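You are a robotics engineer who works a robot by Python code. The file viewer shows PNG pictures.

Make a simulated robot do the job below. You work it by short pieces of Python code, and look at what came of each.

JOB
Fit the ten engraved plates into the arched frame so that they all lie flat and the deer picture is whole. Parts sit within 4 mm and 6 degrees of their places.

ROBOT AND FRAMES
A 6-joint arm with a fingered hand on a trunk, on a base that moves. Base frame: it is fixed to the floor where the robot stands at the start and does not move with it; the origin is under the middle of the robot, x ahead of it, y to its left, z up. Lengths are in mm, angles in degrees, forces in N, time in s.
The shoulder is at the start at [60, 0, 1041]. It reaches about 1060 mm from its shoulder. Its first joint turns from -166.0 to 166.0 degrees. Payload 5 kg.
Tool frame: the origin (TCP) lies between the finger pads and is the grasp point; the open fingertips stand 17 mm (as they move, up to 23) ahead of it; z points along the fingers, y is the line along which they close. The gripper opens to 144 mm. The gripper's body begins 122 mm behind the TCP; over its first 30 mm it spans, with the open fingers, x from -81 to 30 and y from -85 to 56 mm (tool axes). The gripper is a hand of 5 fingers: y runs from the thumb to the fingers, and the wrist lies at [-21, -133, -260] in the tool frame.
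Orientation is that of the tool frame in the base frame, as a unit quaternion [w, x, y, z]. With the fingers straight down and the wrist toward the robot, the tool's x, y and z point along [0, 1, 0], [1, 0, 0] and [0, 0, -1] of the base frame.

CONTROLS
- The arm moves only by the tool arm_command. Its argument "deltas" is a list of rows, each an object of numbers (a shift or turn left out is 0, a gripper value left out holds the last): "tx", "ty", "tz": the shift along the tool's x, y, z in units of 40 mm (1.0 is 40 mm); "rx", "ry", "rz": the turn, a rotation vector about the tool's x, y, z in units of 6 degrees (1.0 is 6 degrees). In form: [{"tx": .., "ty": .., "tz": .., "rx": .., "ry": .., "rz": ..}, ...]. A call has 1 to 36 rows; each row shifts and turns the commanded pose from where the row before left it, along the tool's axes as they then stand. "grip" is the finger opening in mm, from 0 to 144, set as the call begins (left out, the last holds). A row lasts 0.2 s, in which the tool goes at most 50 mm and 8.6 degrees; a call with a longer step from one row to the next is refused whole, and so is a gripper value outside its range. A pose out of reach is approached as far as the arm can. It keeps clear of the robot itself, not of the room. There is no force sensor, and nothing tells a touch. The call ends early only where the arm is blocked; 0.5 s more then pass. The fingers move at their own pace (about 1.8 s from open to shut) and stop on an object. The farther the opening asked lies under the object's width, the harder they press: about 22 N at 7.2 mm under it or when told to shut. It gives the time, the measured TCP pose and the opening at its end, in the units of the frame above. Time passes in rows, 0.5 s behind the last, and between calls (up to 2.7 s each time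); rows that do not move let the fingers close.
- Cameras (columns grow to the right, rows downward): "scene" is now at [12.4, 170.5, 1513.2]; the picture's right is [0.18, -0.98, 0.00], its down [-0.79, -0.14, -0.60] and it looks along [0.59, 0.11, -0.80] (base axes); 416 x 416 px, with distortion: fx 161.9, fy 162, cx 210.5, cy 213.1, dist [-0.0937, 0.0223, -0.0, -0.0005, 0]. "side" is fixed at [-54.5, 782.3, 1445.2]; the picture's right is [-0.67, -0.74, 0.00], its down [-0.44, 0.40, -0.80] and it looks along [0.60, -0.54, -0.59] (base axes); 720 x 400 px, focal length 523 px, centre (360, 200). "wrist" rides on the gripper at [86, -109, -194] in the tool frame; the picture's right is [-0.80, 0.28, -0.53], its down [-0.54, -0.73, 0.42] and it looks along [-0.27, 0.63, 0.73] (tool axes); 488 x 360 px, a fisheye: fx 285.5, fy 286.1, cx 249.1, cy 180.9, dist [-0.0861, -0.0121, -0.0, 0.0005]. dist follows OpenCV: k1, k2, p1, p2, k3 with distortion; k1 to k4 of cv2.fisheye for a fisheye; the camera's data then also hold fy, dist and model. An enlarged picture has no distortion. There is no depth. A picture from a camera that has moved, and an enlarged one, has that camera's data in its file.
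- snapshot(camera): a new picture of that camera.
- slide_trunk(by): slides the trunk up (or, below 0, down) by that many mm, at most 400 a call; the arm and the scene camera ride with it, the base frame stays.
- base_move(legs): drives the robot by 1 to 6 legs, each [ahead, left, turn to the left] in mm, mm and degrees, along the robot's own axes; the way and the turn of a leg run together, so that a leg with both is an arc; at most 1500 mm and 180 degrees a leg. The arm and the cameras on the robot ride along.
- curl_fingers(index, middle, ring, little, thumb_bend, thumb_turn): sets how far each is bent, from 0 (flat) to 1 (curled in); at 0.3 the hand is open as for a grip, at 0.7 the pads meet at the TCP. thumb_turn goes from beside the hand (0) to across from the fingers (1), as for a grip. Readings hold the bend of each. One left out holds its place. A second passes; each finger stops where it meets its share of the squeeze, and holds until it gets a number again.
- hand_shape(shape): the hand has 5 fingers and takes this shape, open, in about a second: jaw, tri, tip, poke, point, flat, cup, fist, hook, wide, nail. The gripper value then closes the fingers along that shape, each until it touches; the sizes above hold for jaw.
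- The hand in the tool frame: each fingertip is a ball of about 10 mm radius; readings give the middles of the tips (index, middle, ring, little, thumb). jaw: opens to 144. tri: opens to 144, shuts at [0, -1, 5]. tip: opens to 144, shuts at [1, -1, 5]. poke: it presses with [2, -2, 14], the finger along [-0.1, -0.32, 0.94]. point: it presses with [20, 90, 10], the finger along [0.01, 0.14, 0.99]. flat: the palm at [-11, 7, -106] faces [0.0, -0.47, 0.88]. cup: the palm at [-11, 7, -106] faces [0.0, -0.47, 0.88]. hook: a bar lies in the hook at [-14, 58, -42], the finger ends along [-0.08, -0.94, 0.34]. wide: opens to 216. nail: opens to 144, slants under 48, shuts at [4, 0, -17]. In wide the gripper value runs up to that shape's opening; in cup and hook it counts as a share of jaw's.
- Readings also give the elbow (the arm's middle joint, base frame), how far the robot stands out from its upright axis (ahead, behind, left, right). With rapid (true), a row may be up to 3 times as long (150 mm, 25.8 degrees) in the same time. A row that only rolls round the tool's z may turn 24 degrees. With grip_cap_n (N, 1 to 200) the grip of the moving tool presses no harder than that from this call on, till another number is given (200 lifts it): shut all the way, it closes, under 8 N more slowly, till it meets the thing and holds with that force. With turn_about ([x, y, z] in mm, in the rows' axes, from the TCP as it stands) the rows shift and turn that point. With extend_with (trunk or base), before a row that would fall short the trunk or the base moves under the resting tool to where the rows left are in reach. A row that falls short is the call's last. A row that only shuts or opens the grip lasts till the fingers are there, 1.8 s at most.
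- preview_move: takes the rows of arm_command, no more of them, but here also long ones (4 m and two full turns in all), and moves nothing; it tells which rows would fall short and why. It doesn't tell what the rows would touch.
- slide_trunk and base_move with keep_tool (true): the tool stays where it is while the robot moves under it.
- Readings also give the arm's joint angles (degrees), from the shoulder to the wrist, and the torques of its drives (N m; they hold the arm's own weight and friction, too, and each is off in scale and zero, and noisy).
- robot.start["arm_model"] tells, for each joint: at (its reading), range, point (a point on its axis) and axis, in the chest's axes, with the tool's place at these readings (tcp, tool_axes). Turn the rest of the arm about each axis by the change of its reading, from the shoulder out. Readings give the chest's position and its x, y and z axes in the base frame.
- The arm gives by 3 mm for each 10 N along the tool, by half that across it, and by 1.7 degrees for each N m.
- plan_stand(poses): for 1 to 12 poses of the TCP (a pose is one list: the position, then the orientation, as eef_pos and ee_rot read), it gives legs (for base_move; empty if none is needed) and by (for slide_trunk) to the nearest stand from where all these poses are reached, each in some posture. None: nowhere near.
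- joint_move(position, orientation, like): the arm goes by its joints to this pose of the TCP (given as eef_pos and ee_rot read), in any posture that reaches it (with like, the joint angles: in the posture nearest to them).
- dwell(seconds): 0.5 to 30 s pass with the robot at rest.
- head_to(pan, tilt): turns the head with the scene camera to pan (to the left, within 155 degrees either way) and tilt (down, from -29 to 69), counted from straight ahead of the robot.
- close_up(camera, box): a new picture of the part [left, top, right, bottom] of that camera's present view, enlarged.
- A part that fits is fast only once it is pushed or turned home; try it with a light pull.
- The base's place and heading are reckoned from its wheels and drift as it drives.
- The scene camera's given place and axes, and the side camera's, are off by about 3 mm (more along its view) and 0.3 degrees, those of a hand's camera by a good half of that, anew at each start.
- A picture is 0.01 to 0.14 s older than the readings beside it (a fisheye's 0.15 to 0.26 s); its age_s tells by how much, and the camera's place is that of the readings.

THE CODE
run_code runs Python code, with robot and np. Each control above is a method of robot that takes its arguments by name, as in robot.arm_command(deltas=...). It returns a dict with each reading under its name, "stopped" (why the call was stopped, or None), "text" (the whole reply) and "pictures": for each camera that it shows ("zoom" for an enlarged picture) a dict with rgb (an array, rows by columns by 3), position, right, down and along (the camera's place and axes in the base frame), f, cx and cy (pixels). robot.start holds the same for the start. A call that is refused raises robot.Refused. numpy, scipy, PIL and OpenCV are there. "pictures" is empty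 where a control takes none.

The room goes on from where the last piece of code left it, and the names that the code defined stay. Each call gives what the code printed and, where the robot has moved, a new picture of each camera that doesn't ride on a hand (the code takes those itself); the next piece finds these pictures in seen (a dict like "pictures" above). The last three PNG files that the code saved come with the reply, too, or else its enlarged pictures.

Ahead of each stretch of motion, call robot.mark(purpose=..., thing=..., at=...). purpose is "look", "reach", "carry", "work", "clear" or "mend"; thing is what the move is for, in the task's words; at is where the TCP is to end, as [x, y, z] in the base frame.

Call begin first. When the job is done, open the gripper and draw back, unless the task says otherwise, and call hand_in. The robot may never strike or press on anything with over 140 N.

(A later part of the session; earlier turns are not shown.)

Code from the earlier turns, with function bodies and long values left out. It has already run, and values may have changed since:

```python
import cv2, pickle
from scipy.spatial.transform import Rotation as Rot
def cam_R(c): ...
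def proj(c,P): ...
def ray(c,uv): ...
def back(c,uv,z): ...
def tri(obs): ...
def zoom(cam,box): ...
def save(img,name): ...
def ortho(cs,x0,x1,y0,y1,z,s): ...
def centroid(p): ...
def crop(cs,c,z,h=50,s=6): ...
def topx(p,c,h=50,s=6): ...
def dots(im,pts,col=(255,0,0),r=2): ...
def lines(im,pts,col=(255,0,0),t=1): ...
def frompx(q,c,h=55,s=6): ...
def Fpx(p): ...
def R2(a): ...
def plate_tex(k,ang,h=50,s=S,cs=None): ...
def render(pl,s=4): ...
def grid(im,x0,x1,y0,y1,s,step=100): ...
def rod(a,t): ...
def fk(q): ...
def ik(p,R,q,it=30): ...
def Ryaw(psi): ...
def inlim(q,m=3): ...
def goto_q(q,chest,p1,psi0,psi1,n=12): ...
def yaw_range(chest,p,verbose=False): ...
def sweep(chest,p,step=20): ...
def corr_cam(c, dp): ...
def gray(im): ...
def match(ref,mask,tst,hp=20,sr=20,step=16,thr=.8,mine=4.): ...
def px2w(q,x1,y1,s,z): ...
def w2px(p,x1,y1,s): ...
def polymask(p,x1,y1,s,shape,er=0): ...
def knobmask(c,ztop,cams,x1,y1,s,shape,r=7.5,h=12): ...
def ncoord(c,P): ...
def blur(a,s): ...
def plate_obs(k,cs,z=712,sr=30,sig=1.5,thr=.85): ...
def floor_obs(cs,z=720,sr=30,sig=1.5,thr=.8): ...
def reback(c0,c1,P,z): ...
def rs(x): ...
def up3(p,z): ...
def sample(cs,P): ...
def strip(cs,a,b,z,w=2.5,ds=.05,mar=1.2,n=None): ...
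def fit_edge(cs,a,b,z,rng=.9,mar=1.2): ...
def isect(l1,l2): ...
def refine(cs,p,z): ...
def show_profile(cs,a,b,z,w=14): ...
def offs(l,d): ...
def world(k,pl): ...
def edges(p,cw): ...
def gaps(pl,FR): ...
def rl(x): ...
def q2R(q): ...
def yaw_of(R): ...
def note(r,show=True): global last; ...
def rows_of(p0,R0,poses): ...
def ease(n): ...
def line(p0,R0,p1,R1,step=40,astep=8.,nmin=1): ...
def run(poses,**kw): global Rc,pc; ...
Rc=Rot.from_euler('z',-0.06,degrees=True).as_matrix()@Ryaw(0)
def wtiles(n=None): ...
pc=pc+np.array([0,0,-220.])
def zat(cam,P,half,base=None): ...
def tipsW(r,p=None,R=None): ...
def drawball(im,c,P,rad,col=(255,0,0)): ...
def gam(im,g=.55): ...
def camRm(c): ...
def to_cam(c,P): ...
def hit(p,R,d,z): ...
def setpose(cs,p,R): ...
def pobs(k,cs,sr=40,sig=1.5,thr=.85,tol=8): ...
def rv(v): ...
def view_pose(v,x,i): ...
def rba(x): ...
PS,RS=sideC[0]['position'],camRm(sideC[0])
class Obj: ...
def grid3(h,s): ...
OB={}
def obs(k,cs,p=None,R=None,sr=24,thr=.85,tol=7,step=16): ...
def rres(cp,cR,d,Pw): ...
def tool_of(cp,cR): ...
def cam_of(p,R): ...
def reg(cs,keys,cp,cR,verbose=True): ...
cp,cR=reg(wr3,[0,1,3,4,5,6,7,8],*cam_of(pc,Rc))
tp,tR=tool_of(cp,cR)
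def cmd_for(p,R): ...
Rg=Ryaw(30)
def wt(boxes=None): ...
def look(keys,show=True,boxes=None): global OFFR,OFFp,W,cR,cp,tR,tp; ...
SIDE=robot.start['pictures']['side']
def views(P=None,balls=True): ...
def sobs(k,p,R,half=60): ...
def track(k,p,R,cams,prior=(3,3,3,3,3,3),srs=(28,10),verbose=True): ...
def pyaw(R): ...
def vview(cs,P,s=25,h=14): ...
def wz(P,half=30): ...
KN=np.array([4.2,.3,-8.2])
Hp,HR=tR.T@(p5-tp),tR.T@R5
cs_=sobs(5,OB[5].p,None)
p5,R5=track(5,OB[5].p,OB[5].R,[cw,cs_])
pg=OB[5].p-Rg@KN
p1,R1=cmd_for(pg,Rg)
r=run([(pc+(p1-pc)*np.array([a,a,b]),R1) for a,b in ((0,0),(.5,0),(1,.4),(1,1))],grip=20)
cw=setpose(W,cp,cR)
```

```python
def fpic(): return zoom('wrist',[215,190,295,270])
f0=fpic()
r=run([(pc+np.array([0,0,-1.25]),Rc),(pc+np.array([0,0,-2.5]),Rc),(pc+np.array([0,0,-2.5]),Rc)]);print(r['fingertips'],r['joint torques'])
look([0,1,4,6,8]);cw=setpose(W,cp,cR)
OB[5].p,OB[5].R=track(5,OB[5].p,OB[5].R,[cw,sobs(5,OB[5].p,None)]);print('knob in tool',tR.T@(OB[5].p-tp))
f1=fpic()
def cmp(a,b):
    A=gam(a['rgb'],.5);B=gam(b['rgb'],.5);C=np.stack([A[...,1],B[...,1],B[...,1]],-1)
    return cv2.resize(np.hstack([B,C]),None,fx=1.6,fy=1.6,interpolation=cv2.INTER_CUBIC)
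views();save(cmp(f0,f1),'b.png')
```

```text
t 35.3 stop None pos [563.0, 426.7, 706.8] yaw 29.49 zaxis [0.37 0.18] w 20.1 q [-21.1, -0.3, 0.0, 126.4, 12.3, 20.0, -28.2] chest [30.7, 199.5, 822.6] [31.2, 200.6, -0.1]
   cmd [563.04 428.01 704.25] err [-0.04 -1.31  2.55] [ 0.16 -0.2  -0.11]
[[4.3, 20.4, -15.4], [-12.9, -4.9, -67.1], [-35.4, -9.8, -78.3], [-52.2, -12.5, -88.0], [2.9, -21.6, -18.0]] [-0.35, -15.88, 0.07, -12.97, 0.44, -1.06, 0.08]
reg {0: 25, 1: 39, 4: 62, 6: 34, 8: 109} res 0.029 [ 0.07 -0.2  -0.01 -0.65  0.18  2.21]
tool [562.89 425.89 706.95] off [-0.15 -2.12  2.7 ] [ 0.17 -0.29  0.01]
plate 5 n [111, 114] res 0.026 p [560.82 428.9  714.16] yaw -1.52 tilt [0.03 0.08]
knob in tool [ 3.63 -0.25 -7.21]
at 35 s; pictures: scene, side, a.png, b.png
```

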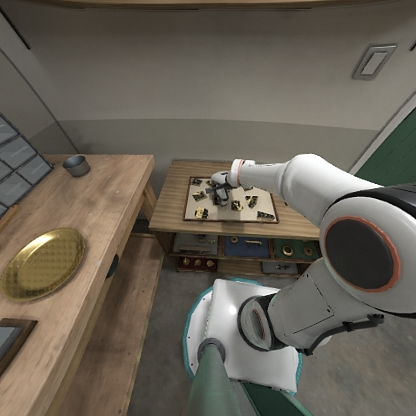

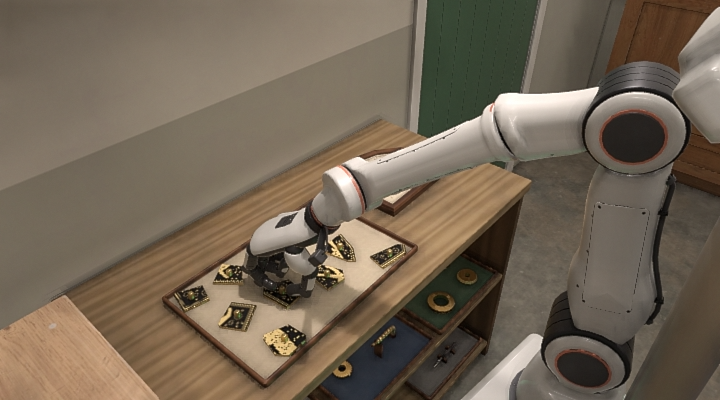

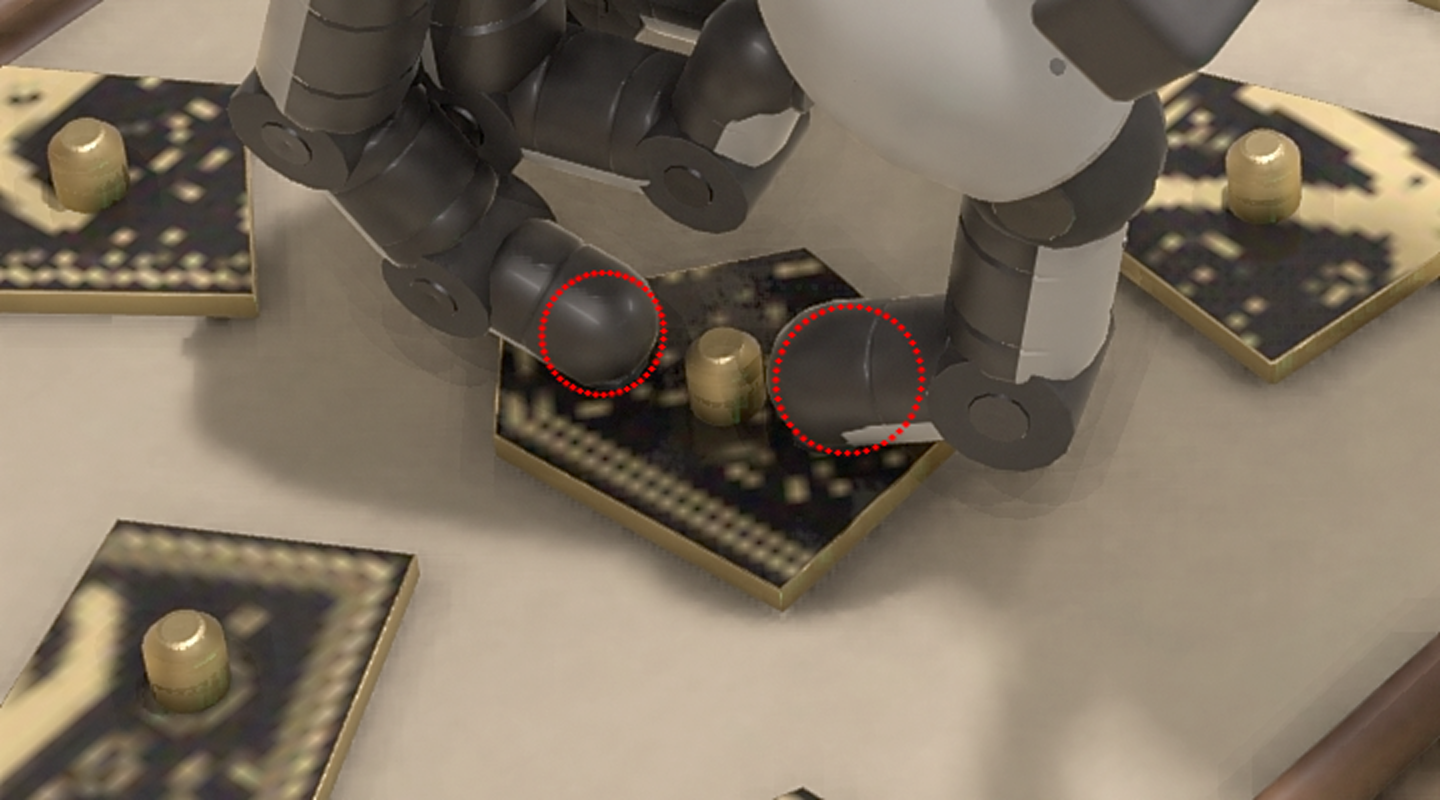

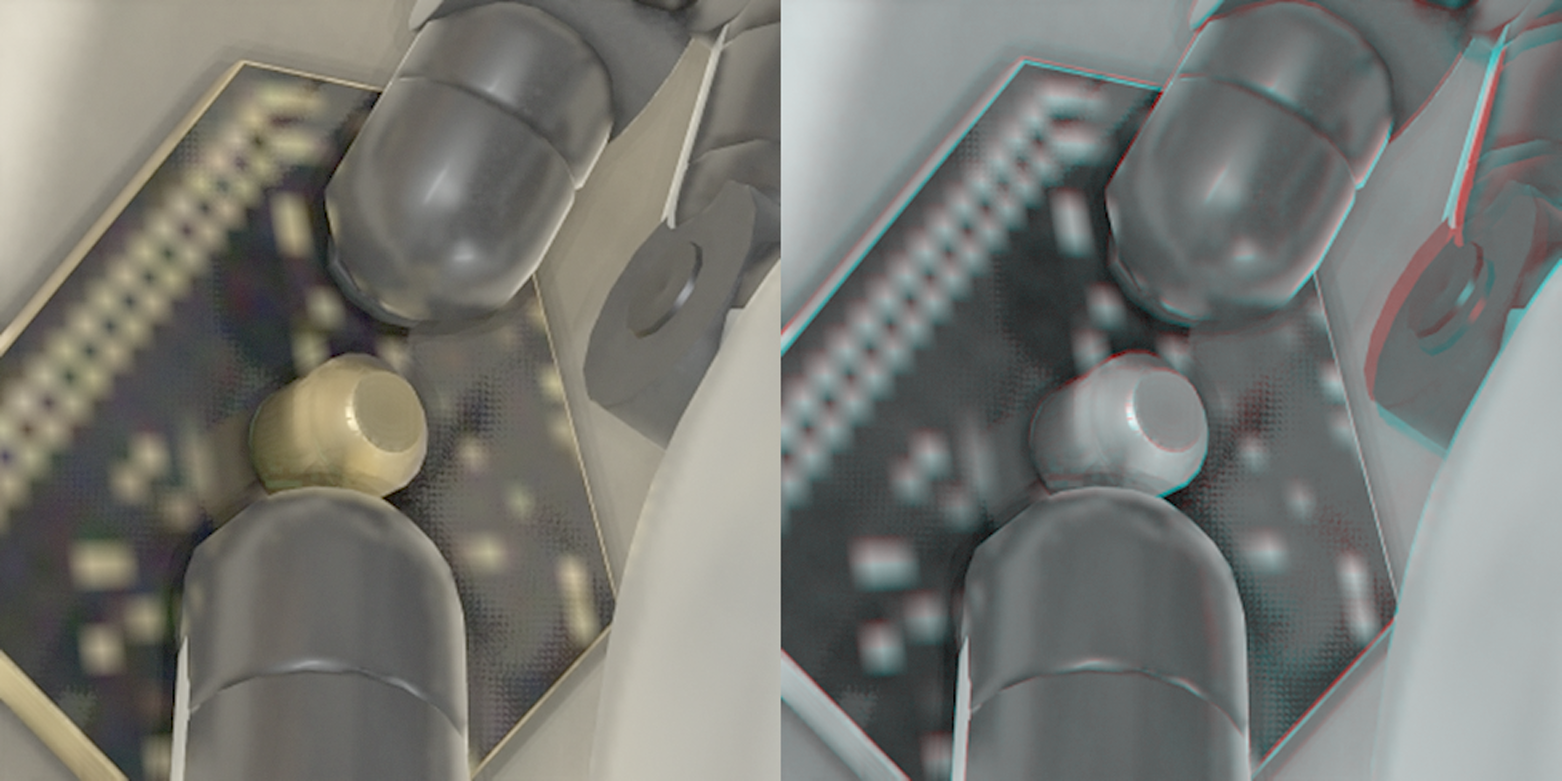

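```python
r=run([(pc+np.array([0,0,1.5]),Rc)],grip=0,grip_cap_n=8);print(r['fingertips'],r['joint torques'],r['bend'])
f0=fpic()
r=note(robot.dwell(seconds=1.0));print(r['fingertips'],r['joint torques'],r['bend'])
r=note(robot.dwell(seconds=1.0));print(r['fingertips'],r['joint torques'],r['bend'])
f1=fpic()
look([0,1,4,6,8]);cw=setpose(W,cp,cR)
OB[5].p,OB[5].R=track(5,OB[5].p,OB[5].R,[cw,sobs(5,OB[5].p,None)]);print('knob in tool',tR.T@(OB[5].p-tp))
views();save(cmp(f0,f1),'b.png')
```

```text
t 36.0 stop None pos [562.5, 426.2, 706.8] yaw 29.49 zaxis [0.27 0.24] w 10.7 q [-21.1, -0.3, 0.0, 126.4, 12.2, 20.3, -28.3] chest [30.8, 199.6, 822.5] [31.2, 200.6, -0.1]
   cmd [563.04 428.01 705.75] err [-0.54 -1.81  1.05] [ 0.22 -0.1  -0.11]
[[5.3, 14.1, -15.2], [-12.9, -4.9, -67.1], [-35.4, -9.8, -78.3], [-52.2, -12.5, -88.0], [3.5, -17.5, -18.4]] [0.34, -17.32, 0.46, -14.95, 0.3, -1.26, 0.16] [0.74, 0.93, 0.95, 0.96, 0.53, 1.0]
t 37.0 stop None pos [562.7, 427.6, 706.4] yaw 29.49 zaxis [0.21 0.14] w 7.3 q [-21.1, -0.4, 0.0, 126.5, 11.9, 20.3, -28.0] chest [30.8, 199.6, 822.5] [31.1, 200.6, -0.1]
[[4.7, 11.9, -16.4], [-12.7, -4.9, -77.6], [-35.0, -9.1, -88.6], [-51.2, -8.5, -95.7], [2.6, -16.3, -18.3]] [-0.35, -18.1, 0.27, -16.03, 0.47, -1.38, 0.25] [0.74, 0.98, 0.99, 1.0, 0.52, 1.0]
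t 38.0 stop None pos [562.7, 427.7, 706.4] yaw 29.49 zaxis [0.21 0.14] w 7.3 q [-21.1, -0.4, 0.0, 126.5, 12.0, 20.3, -28.0] chest [30.8, 199.6, 822.5] [31.2, 200.6, -0.1]
[[4.7, 11.9, -16.4], [-12.1, -2.6, -83.2], [-35.5, -6.2, -92.8], [-52.2, -6.9, -100.9], [2.6, -16.3, -18.3]] [-0.17, -18.07, 0.66, -16.13, 0.57, -1.54, 0.18] [0.74, 1.0, 1.0, 1.0, 0.52, 1.0]
reg {0: 25, 1: 35, 4: 62, 6: 41, 8: 109} res 0.028 [-0.06  0.16  0.02 -0.55 -0.1  -1.68]
tool [561.8  425.64 706.4 ] off [-1.24 -2.38  0.65] [ 0.11 -0.13  0.03]
plate 5 n [97, 93] res 0.023 p [559.74 428.97 714.34] yaw -1.55 tilt [-0.06  0.11]
knob in tool [ 3.91 -0.1  -7.94]
at 38 s; pictures: scene, side, a.png, b.png
```

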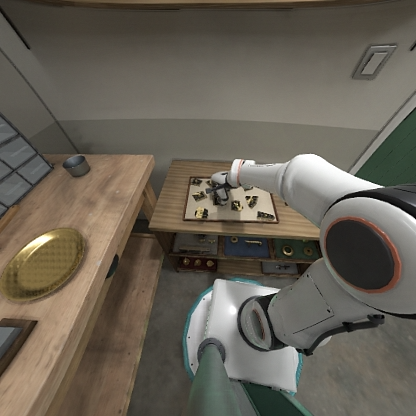

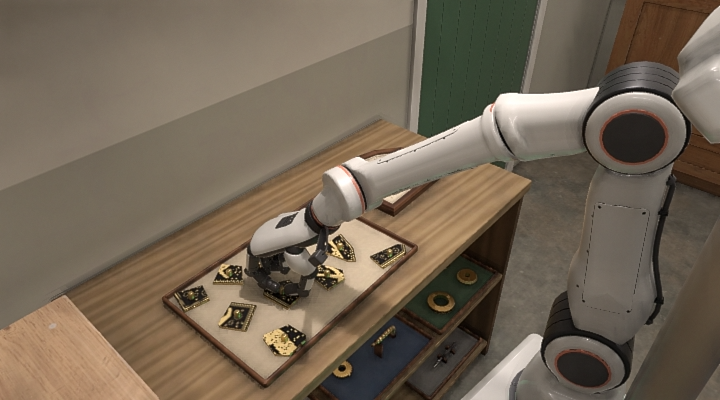

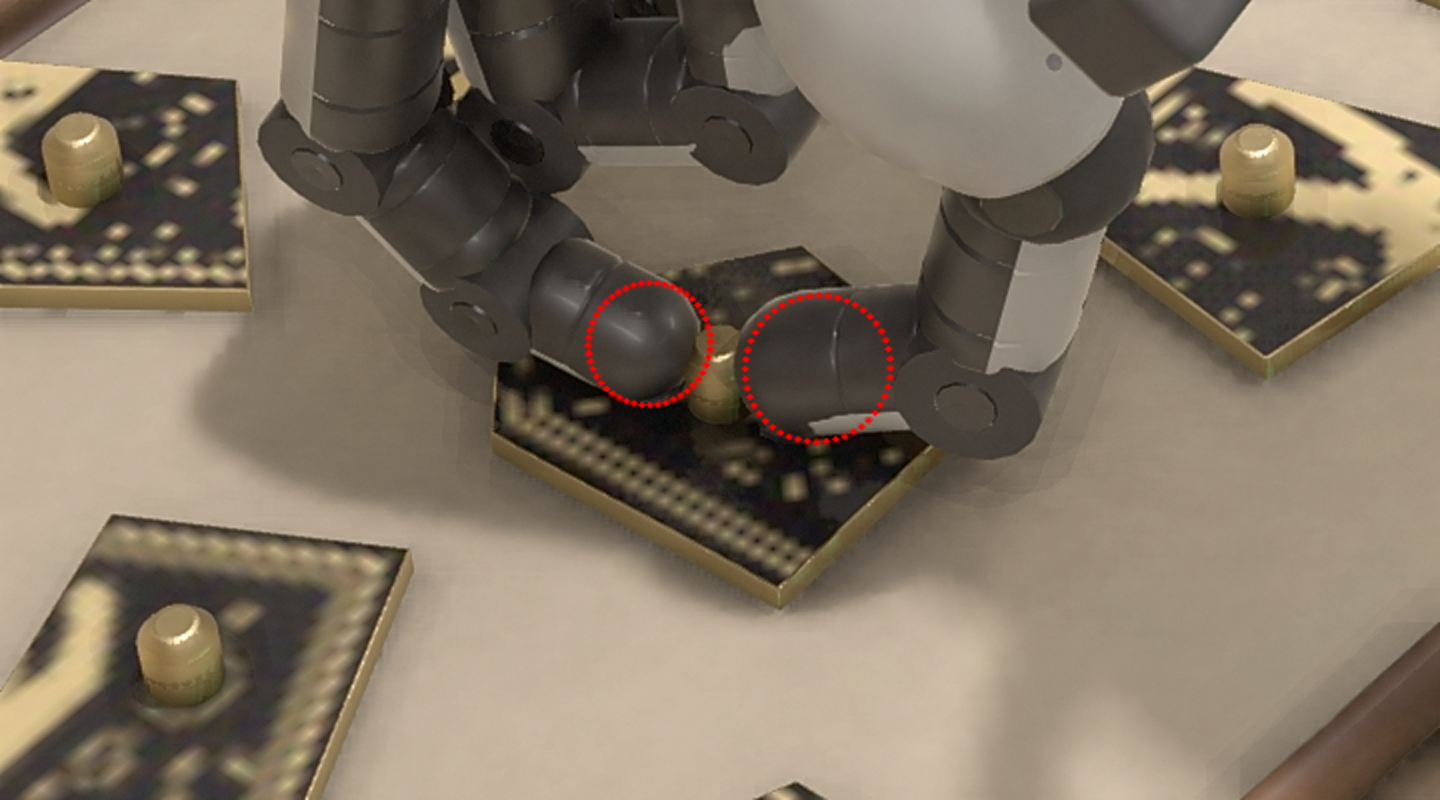

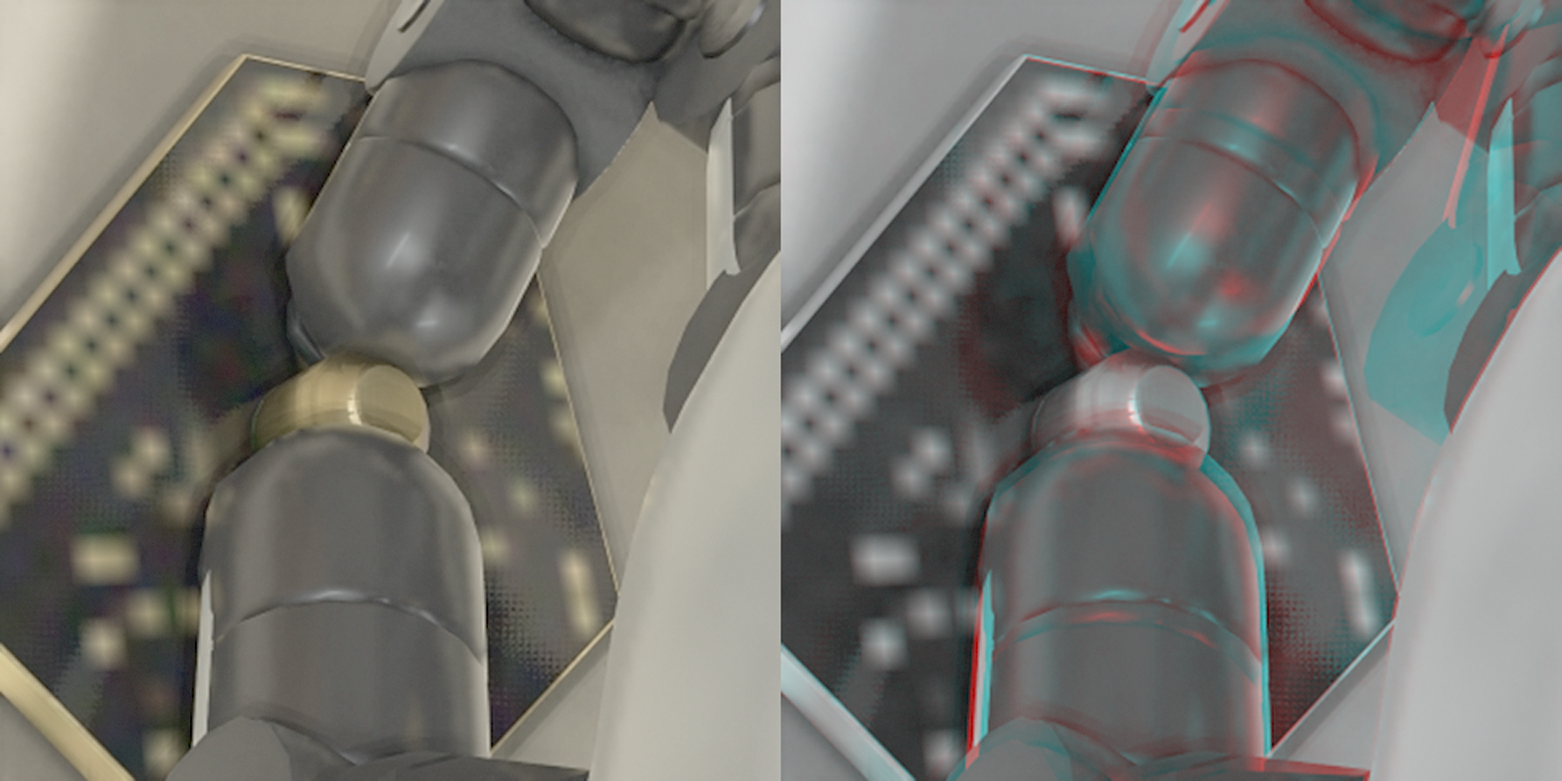

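```python
p5,R5=OB[5].p,OB[5].R
Hp,HR=tR.T@(p5-tp),tR.T@R5
robot.mark(purpose='carry',thing='plate with the tail',at=[707,75,720])
f0=fpic()
r=run([(pc+np.array([0,0,z]),Rc) for z in (1.2,2.6,4)])
print(last['fingertips'],last['joint torques'])
look([0,1,4,6,8]);f1=fpic()
p5,R5=track(5,tp+tR@Hp,tR@HR,[setpose(W,cp,cR),sobs(5,tp+tR@Hp,None)])
print('in tool',tR.T@(p5-tp),np.degrees(Rot.from_matrix(tR.T@R5@HR.T).as_rotvec()))
views();save(cmp(f0,f1),'b.png')
```

```text
t 39.0 stop None pos [562.9, 424.7, 710.6] yaw 29.49 zaxis [0.21 0.14] w 6.6 q [-21.0, -0.7, 0.0, 126.1, 11.4, 21.0, -27.9] chest [30.8, 199.6, 822.5] [31.1, 200.6, -0.1]
   cmd [563.04 428.01 709.75] err [-0.14 -3.31  0.85] [ 0.12 -0.04 -0.11]
[[4.1, 11.6, -17.0], [-12.1, -2.6, -83.2], [-35.5, -6.2, -92.8], [-52.2, -6.9, -100.9], [2.9, -15.5, -18.1]] [-0.12, -18.53, 0.25, -16.13, 0.46, -1.43, 0.21]
reg {0: 27, 1: 37, 4: 63, 6: 42, 8: 108} res 0.030 [-0.   -0.09  0.01  0.6  -0.68  0.05]
tool [562.72 424.98 710.68] off [-0.32 -3.03  0.93] [ 0.11 -0.22  0.04]
plate 5 n [100, 109] res 0.022 p [560.59 428.09 714.35] yaw -2.23 tilt [0.03 0.06]
in tool [ 3.75 -0.28 -3.68] [0.13 0.14 0.7 ]
at 39 s; pictures: scene, side, a.png, b.png
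```

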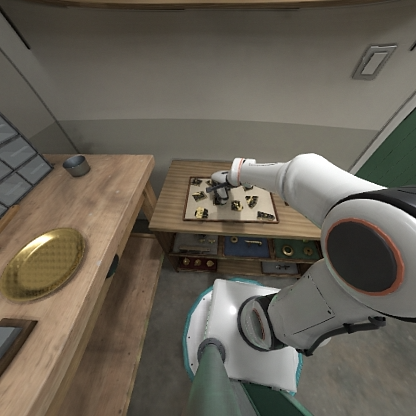

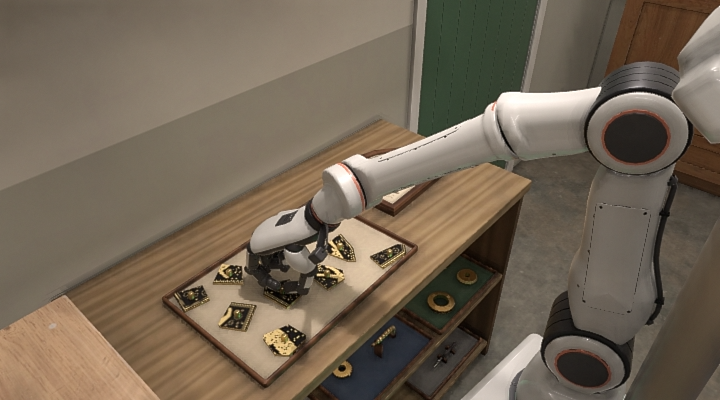

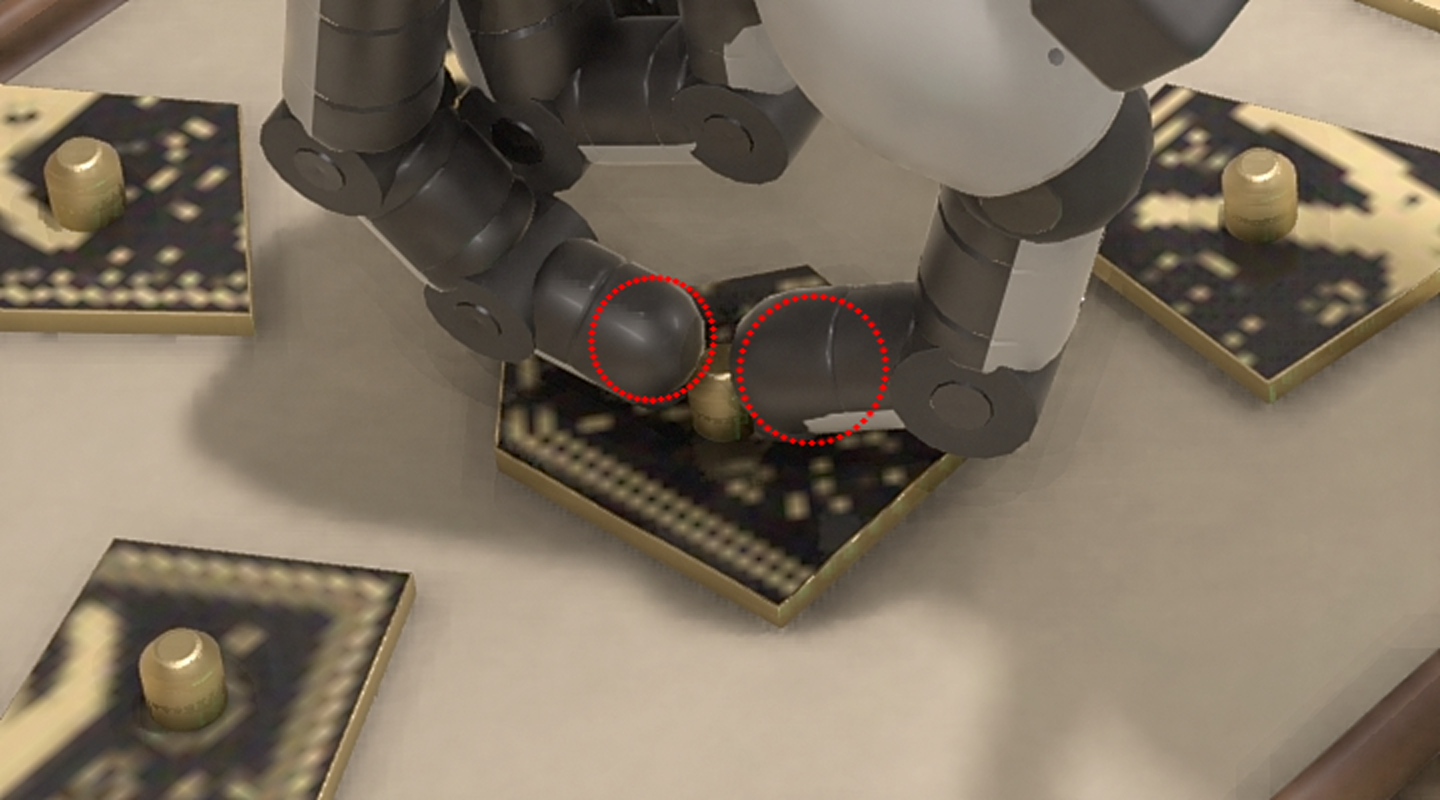

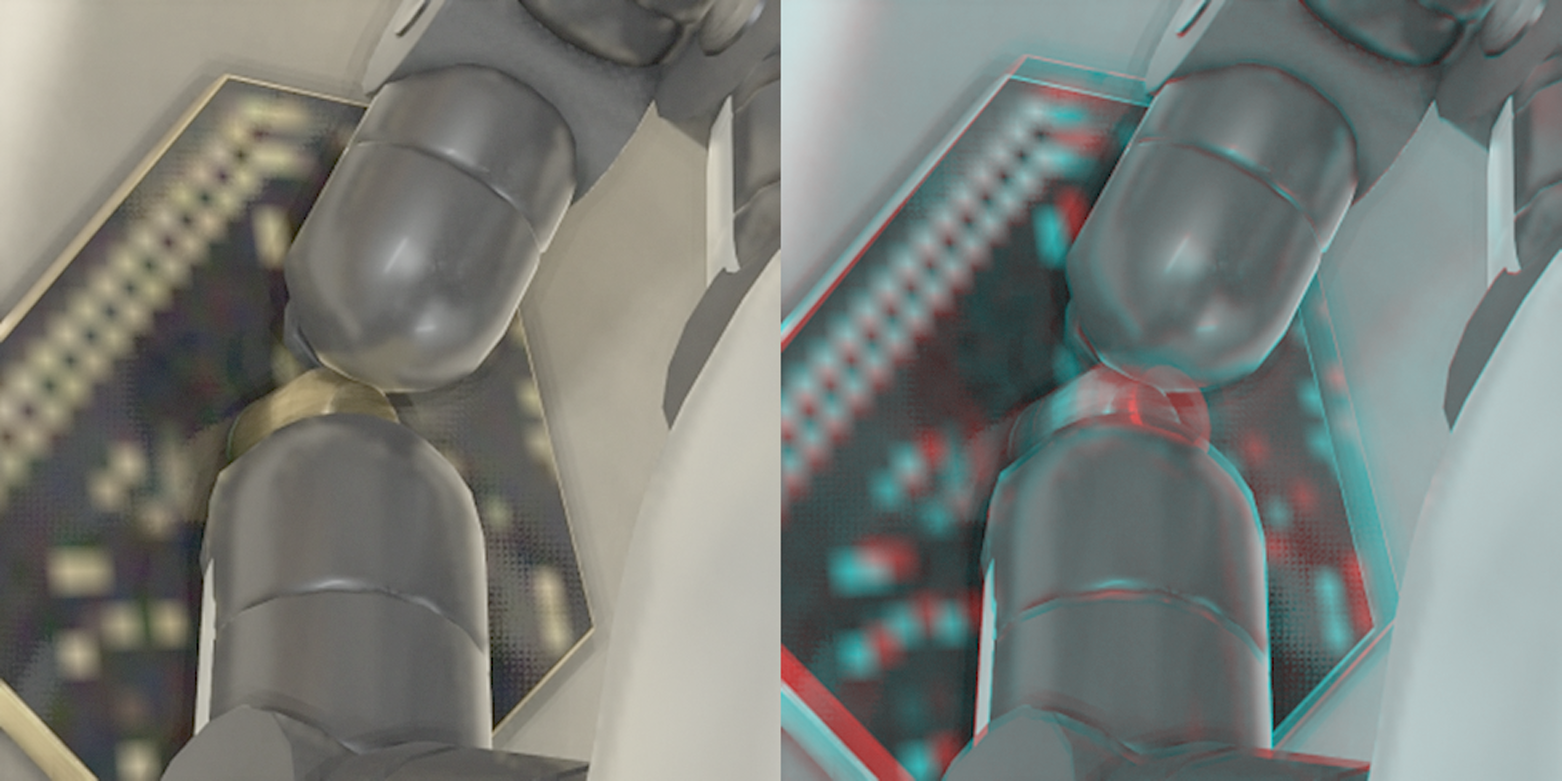

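```python
OB[5].p,OB[5].R=p5,R5
f0=fpic()
r=note(robot.dwell(seconds=1.0));print(r['fingertips'],r['joint torques'],r['bend'])
look([0,1,4,6,8]);f1=fpic()
p5,R5=track(5,p5,R5,[setpose(W,cp,cR),sobs(5,p5,None)])
print('in tool',tR.T@(p5-tp))
save(cmp(f0,f1),'b.png')
z=zat('side',p5+[0,0,8],30,SIDE);save(cv2.resize(gam(z['rgb'],.45),None,fx=2,fy=2,interpolation=cv2.INTER_CUBIC),'a.png')
```

```text
t 40.0 stop None pos [562.6, 425.1, 710.9] yaw 29.49 zaxis [0.21 0.14] w 6.9 q [-21.1, -0.7, 0.0, 126.1, 11.2, 21.1, -27.8] chest [30.9, 199.6, 822.5] [31.2, 200.6, -0.1]
[[4.1, 11.6, -17.0], [-12.1, -2.6, -83.2], [-35.5, -6.2, -92.8], [-52.2, -6.9, -100.9], [2.9, -15.5, -18.1]] [-0.2, -17.55, 0.74, -15.26, 0.51, -1.35, 0.24] [0.74, 1.0, 1.0, 1.0, 0.53, 1.0]
reg {0: 27, 1: 37, 4: 63, 6: 42, 8: 109} res 0.029 [-0.01  0.07 -0.01 -0.19  0.28  0.53]
tool [562.28 425.21 711.03] off [-0.76 -2.8   1.28] [ 0.1  -0.15  0.03]
plate 5 n [99, 112] res 0.023 p [560.27 428.31 714.3 ] yaw -2.31 tilt [0.01 0.07]
in tool [ 3.68 -0.19 -3.27]
at 40 s; pictures: scene, side, b.png, a.png
```

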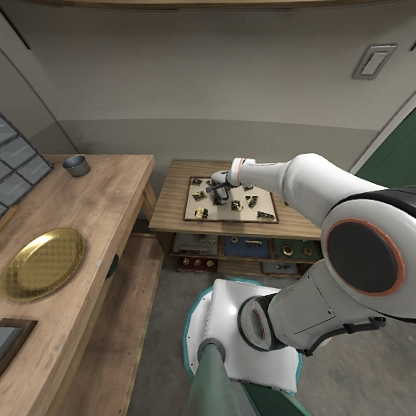

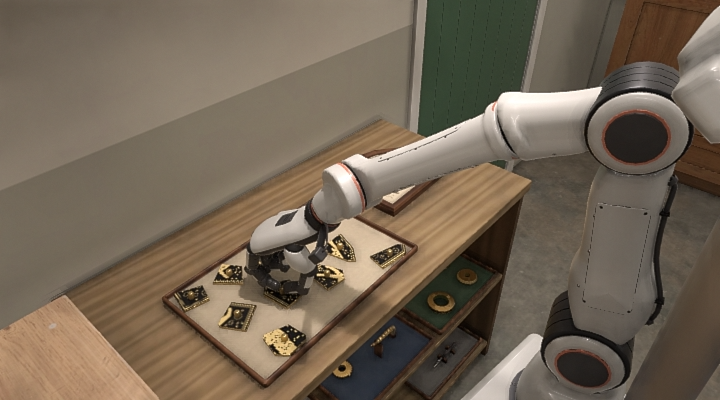

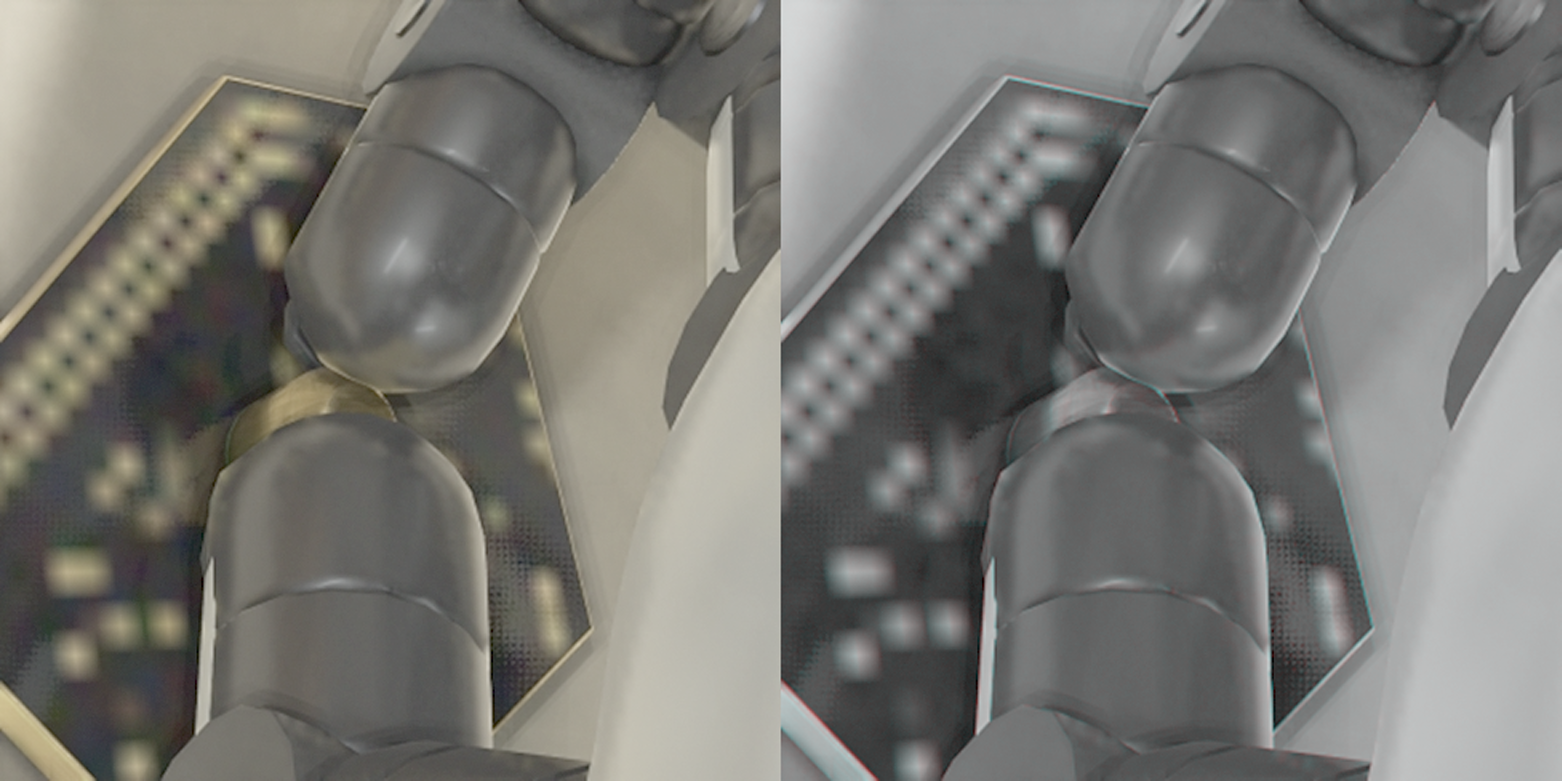

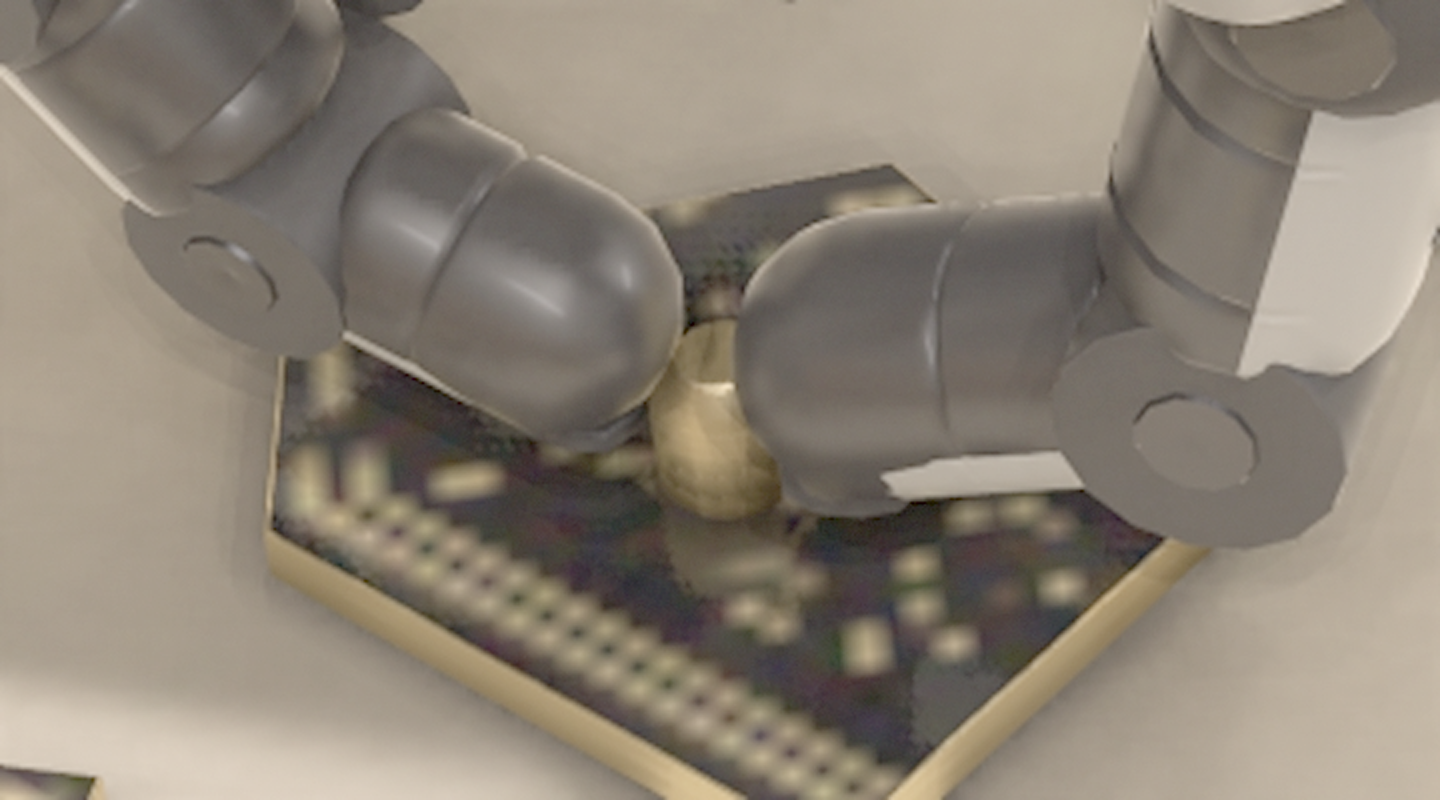

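```python
OB[5].p,OB[5].R=p5,R5
robot.mark(purpose='mend',thing='knob of the plate with the tail',at=[562,425,706])
r=run([(pc+np.array([0,0,z]),Rc) for z in (0,-1.5,-3.3,-4)],grip=17);print(r['fingertips'],r['joint torques'])
r=run([(pc,Rc)]*7,grip=0,grip_cap_n=200);print(r['fingertips'],r['joint torques'],r['bend'])
look([0,1,4,6,8]);cw=setpose(W,cp,cR)
p5,R5=track(5,OB[5].p,OB[5].R,[cw,sobs(5,OB[5].p,None)]);print('knob in tool',tR.T@(p5-tp))
Hp,HR=tR.T@(p5-tp),tR.T@R5
f0=fpic();z0=zat('side',p5+[0,0,8],30,SIDE)
robot.mark(purpose='carry',thing='plate with the tail',at=[707,75,720])
r=run([(pc+np.array([0,0,z]),Rc) for z in (1.5,3.5,5)])
print(last['fingertips'],last['joint torques'])
look([0,1,4,6,8]);f1=fpic()
p5,R5=track(5,tp+tR@Hp,tR@HR,[setpose(W,cp,cR),sobs(5,tp+tR@Hp,None)])
print('in tool',tR.T@(p5-tp),np.degrees(Rot.from_matrix(tR.T@R5@HR.T).as_rotvec()))
save(cmp(f0,f1),'b.png')
z=zat('side',p5+[0,0,8],30,SIDE);save(np.vstack([gam(z0['rgb'],.45),gam(z['rgb'],.45)]),'a.png')
```

```text
t 41.8 stop None pos [562.4, 425.4, 705.6] yaw 29.49 zaxis [0.17 0.3 ] w 16.8 q [-21.1, -0.4, 0.0, 126.4, 11.9, 20.4, -28.0] chest [30.8, 199.6, 822.5] [31.2, 200.6, -0.1]
   cmd [563.04 428.01 705.75] err [-0.64 -2.61 -0.15] [ 0.28  0.   -0.11]
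[[3.9, 17.1, -16.5], [-12.2, -5.2, -66.5], [-35.9, -10.2, -77.6], [-50.4, -11.8, -88.4], [2.6, -19.7, -17.4]] [0.3, -17.92, 0.18, -14.66, 0.43, -1.48, 0.08]
t 43.7 stop None pos [562.2, 425.7, 705.2] yaw 29.49 zaxis [0.21 0.14] w 6.6 q [-21.1, -0.3, 0.0, 126.4, 11.9, 20.3, -28.0] chest [30.7, 199.6, 822.5] [31.1, 200.6, -0.1]
   cmd [563.04 428.01 705.75] err [-0.84 -2.31 -0.55] [ 0.12 -0.04 -0.11]
[[4.8, 12.5, -16.3], [-12.1, -5.1, -82.5], [-35.2, -8.3, -92.1], [-52.0, -7.7, -99.5], [2.6, -14.8, -19.5]] [1.03, -16.72, 0.68, -14.9, 0.27, -1.48, 0.01] [0.74, 1.0, 1.0, 1.0, 0.53, 1.0]
reg {0: 25, 1: 37, 4: 62, 6: 41, 8: 109} res 0.030 [ 0.   -0.    0.02 -0.23  0.61 -0.26]
tool [562.07 425.87 706.78] off [-0.97 -2.14  1.03] [ 0.1  -0.15  0.05]
plate 5 n [97, 97] res 0.027 p [560.85 428.73 714.29] yaw -1.00 tilt [-0.06  0.07]
knob in tool [ 3.08  0.4  -7.51]
t 44.6 stop None pos [561.6, 425.8, 710.9] yaw 29.59 zaxis [0.47 0.12] w 6.0 q [-21.1, -0.8, 0.0, 126.3, 11.1, 21.0, -27.6] chest [30.9, 199.6, 822.5] [31.2, 200.6, -0.1]
   cmd [563.04 428.01 710.75] err [-1.44 -2.21  0.15] [ 0.1  -0.3  -0.01]
[[4.8, 12.5, -16.3], [-11.5, -3.2, -82.6], [-36.3, -7.2, -91.8], [-52.9, -8.0, -100.0], [2.6, -14.8, -19.5]] [0.1, -18.58, 0.77, -16.91, 0.49, -1.57, 0.19]
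reg {0: 25, 1: 39, 4: 62, 6: 41, 8: 109} res 0.029 [-0.03  0.02 -0.02  0.22 -0.88 -3.07]
tool [562.2  424.83 708.67] off [-0.84 -3.18 -2.08] [ 0.07 -0.13  0.03]
plate 5 n [95, 88] res 0.050 p [561.56 427.68 714.85] yaw -1.93 tilt [-0.35 -0.45]
in tool [ 2.79  0.88 -6.17] [-0.54  0.33  0.91]
at 45 s; pictures: scene, side, b.png, a.png
```

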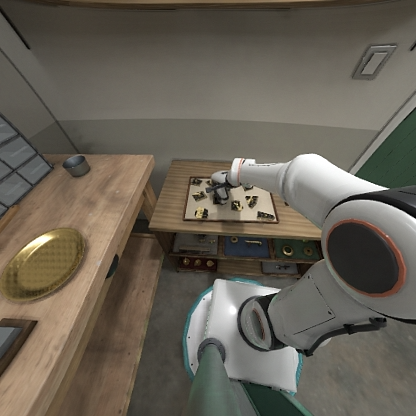

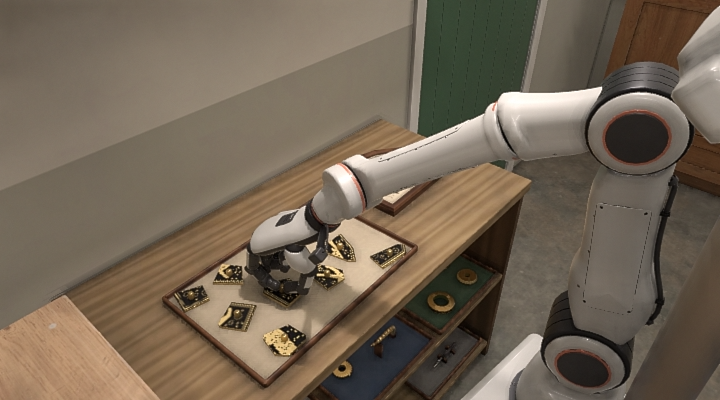

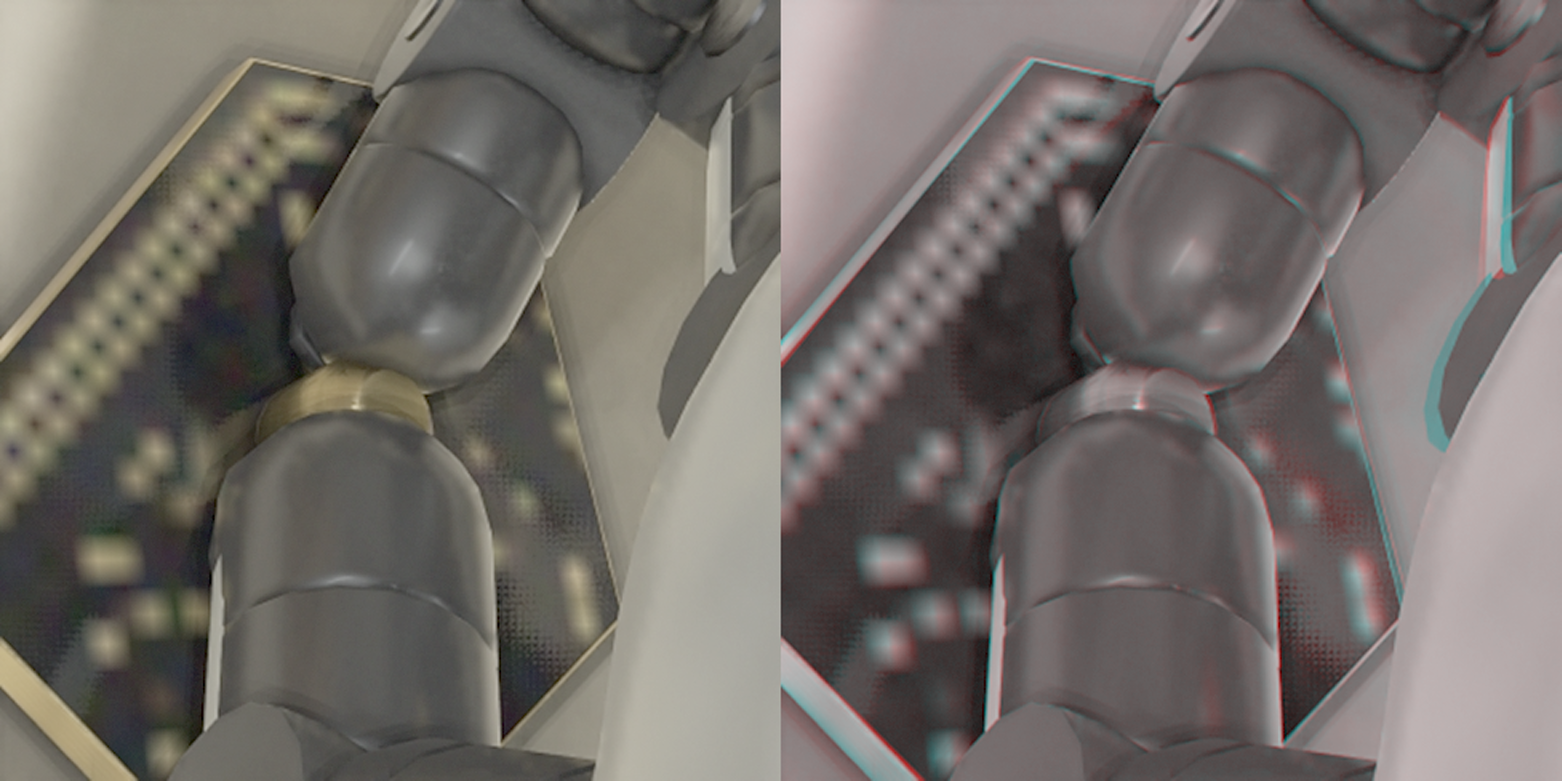

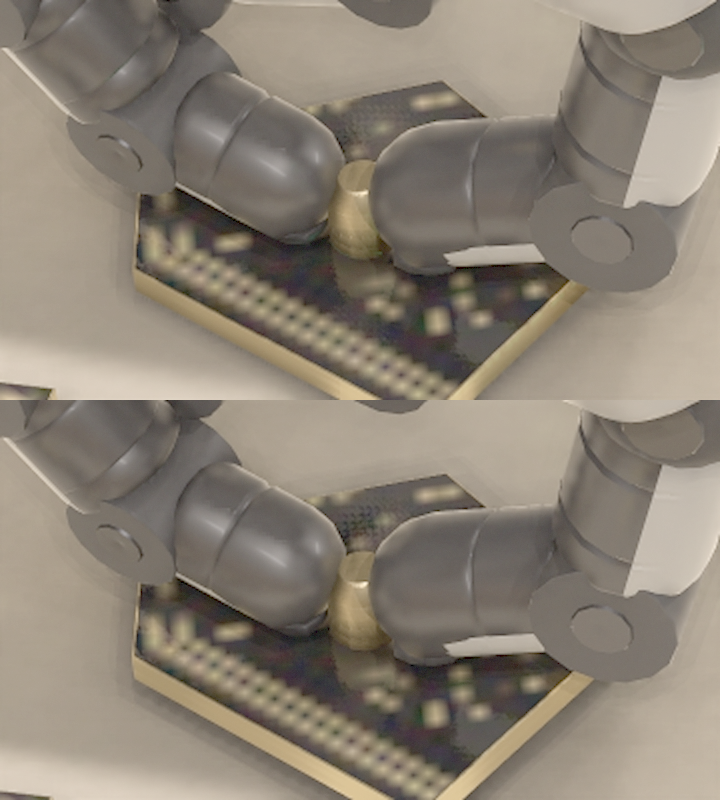

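```python
def state(k,keys):
    global p5,R5
    look(keys)
    p5,R5=track(k,tp+tR@Hp,tR@HR,[setpose(W,cp,cR),sobs(k,tp+tR@Hp,None)])
    print('in tool',tR.T@(p5-tp),np.degrees(Rot.from_matrix(tR.T@R5@HR.T).as_rotvec()))
for i in range(2):
    r=note(robot.dwell(seconds=.5));print(r['fingertips'],r['joint torques'])
    state(5,[0,1,4,6,8])
z=zat('side',p5+[0,0,8],30,SIDE);save(gam(z['rgb'],.45),'a.png')
```

```text
t 45.1 stop None pos [561.5, 426.1, 710.6] yaw 29.49 zaxis [0.31 0.08] w 6.0 q [-21.1, -0.8, 0.0, 126.2, 11.1, 21.0, -27.6] chest [30.9, 199.6, 822.5] [31.2, 200.6, -0.1]
[[4.8, 12.5, -16.3], [-11.5, -3.2, -82.6], [-36.3, -7.2, -91.8], [-52.9, -8.0, -100.0], [2.6, -14.8, -19.5]] [0.18, -18.52, 0.35, -16.59, 0.54, -1.59, 0.2]
reg {0: 27, 1: 39, 4: 63, 6: 42, 8: 109} res 0.030 [-0.   -0.04  0.01 -0.65  0.54  1.96]
tool [561.68 425.38 710.73] off [-1.36 -2.63 -0.02] [ 0.06 -0.17  0.04]
plate 5 n [94, 95] res 0.025 p [560.47 428.23 717.6 ] yaw -1.99 tilt [ 0.06 -0.46]
in tool [ 3.06  0.4  -6.88] [-0.16  0.56  0.98]
t 45.6 stop None pos [561.5, 426.1, 710.5] yaw 29.49 zaxis [0.31 0.08] w 6.0 q [-21.1, -0.8, 0.0, 126.2, 11.1, 21.0, -27.6] chest [30.9, 199.6, 822.5] [31.1, 200.6, -0.1]
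[[4.8, 12.5, -16.3], [-11.5, -3.2, -82.6], [-36.3, -7.2, -91.8], [-52.9, -8.0, -100.0], [2.6, -14.8, -19.5]] [0.21, -19.32, 0.47, -17.16, 0.48, -1.67, 0.2]
reg {0: 27, 1: 39, 4: 63, 6: 42, 8: 109} res 0.030 [ 0.01  0.02 -0.01  0.05  0.04  0.  ]
tool [561.65 425.45 710.67] off [-1.39 -2.57 -0.08] [ 0.08 -0.15  0.03]
plate 5 n [94, 95] res 0.021 p [560.36 428.3  717.66] yaw -1.99 tilt [ 0.11 -0.47]
in tool [ 3.11  0.32 -6.99] [-0.13  0.57  0.98]
at 46 s; pictures: scene, side, a.png
```

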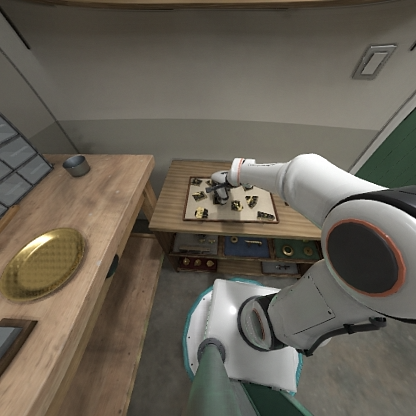

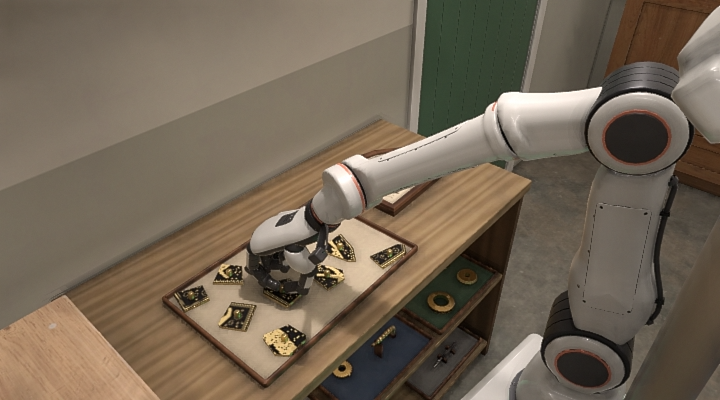

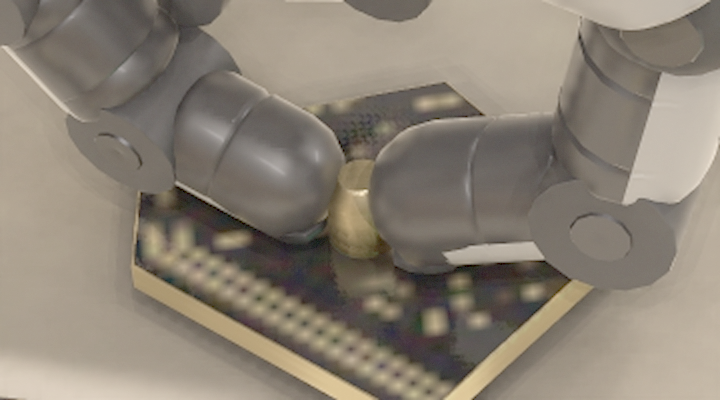

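```python
OB[5].p,OB[5].R=p5,R5;OB[5].state='held';Hp,HR=tR.T@(p5-tp),tR.T@R5
zs=setpose([zat('side',p5+[0,0,20],60,SIDE)],PS,RS)[0];zw=setpose([zoom('wrist',[195,150,345,300+30])],cp,cR)[0]
save(cv2.resize(gam(zs['rgb'],.5),None,fx=2,fy=2,interpolation=cv2.INTER_CUBIC),'a.png');save(cv2.resize(gam(zw['rgb'],.5),None,fx=2,fy=2,interpolation=cv2.INTER_CUBIC),'b.png')
```

```text
at 46 s; pictures: a.png, b.png
```

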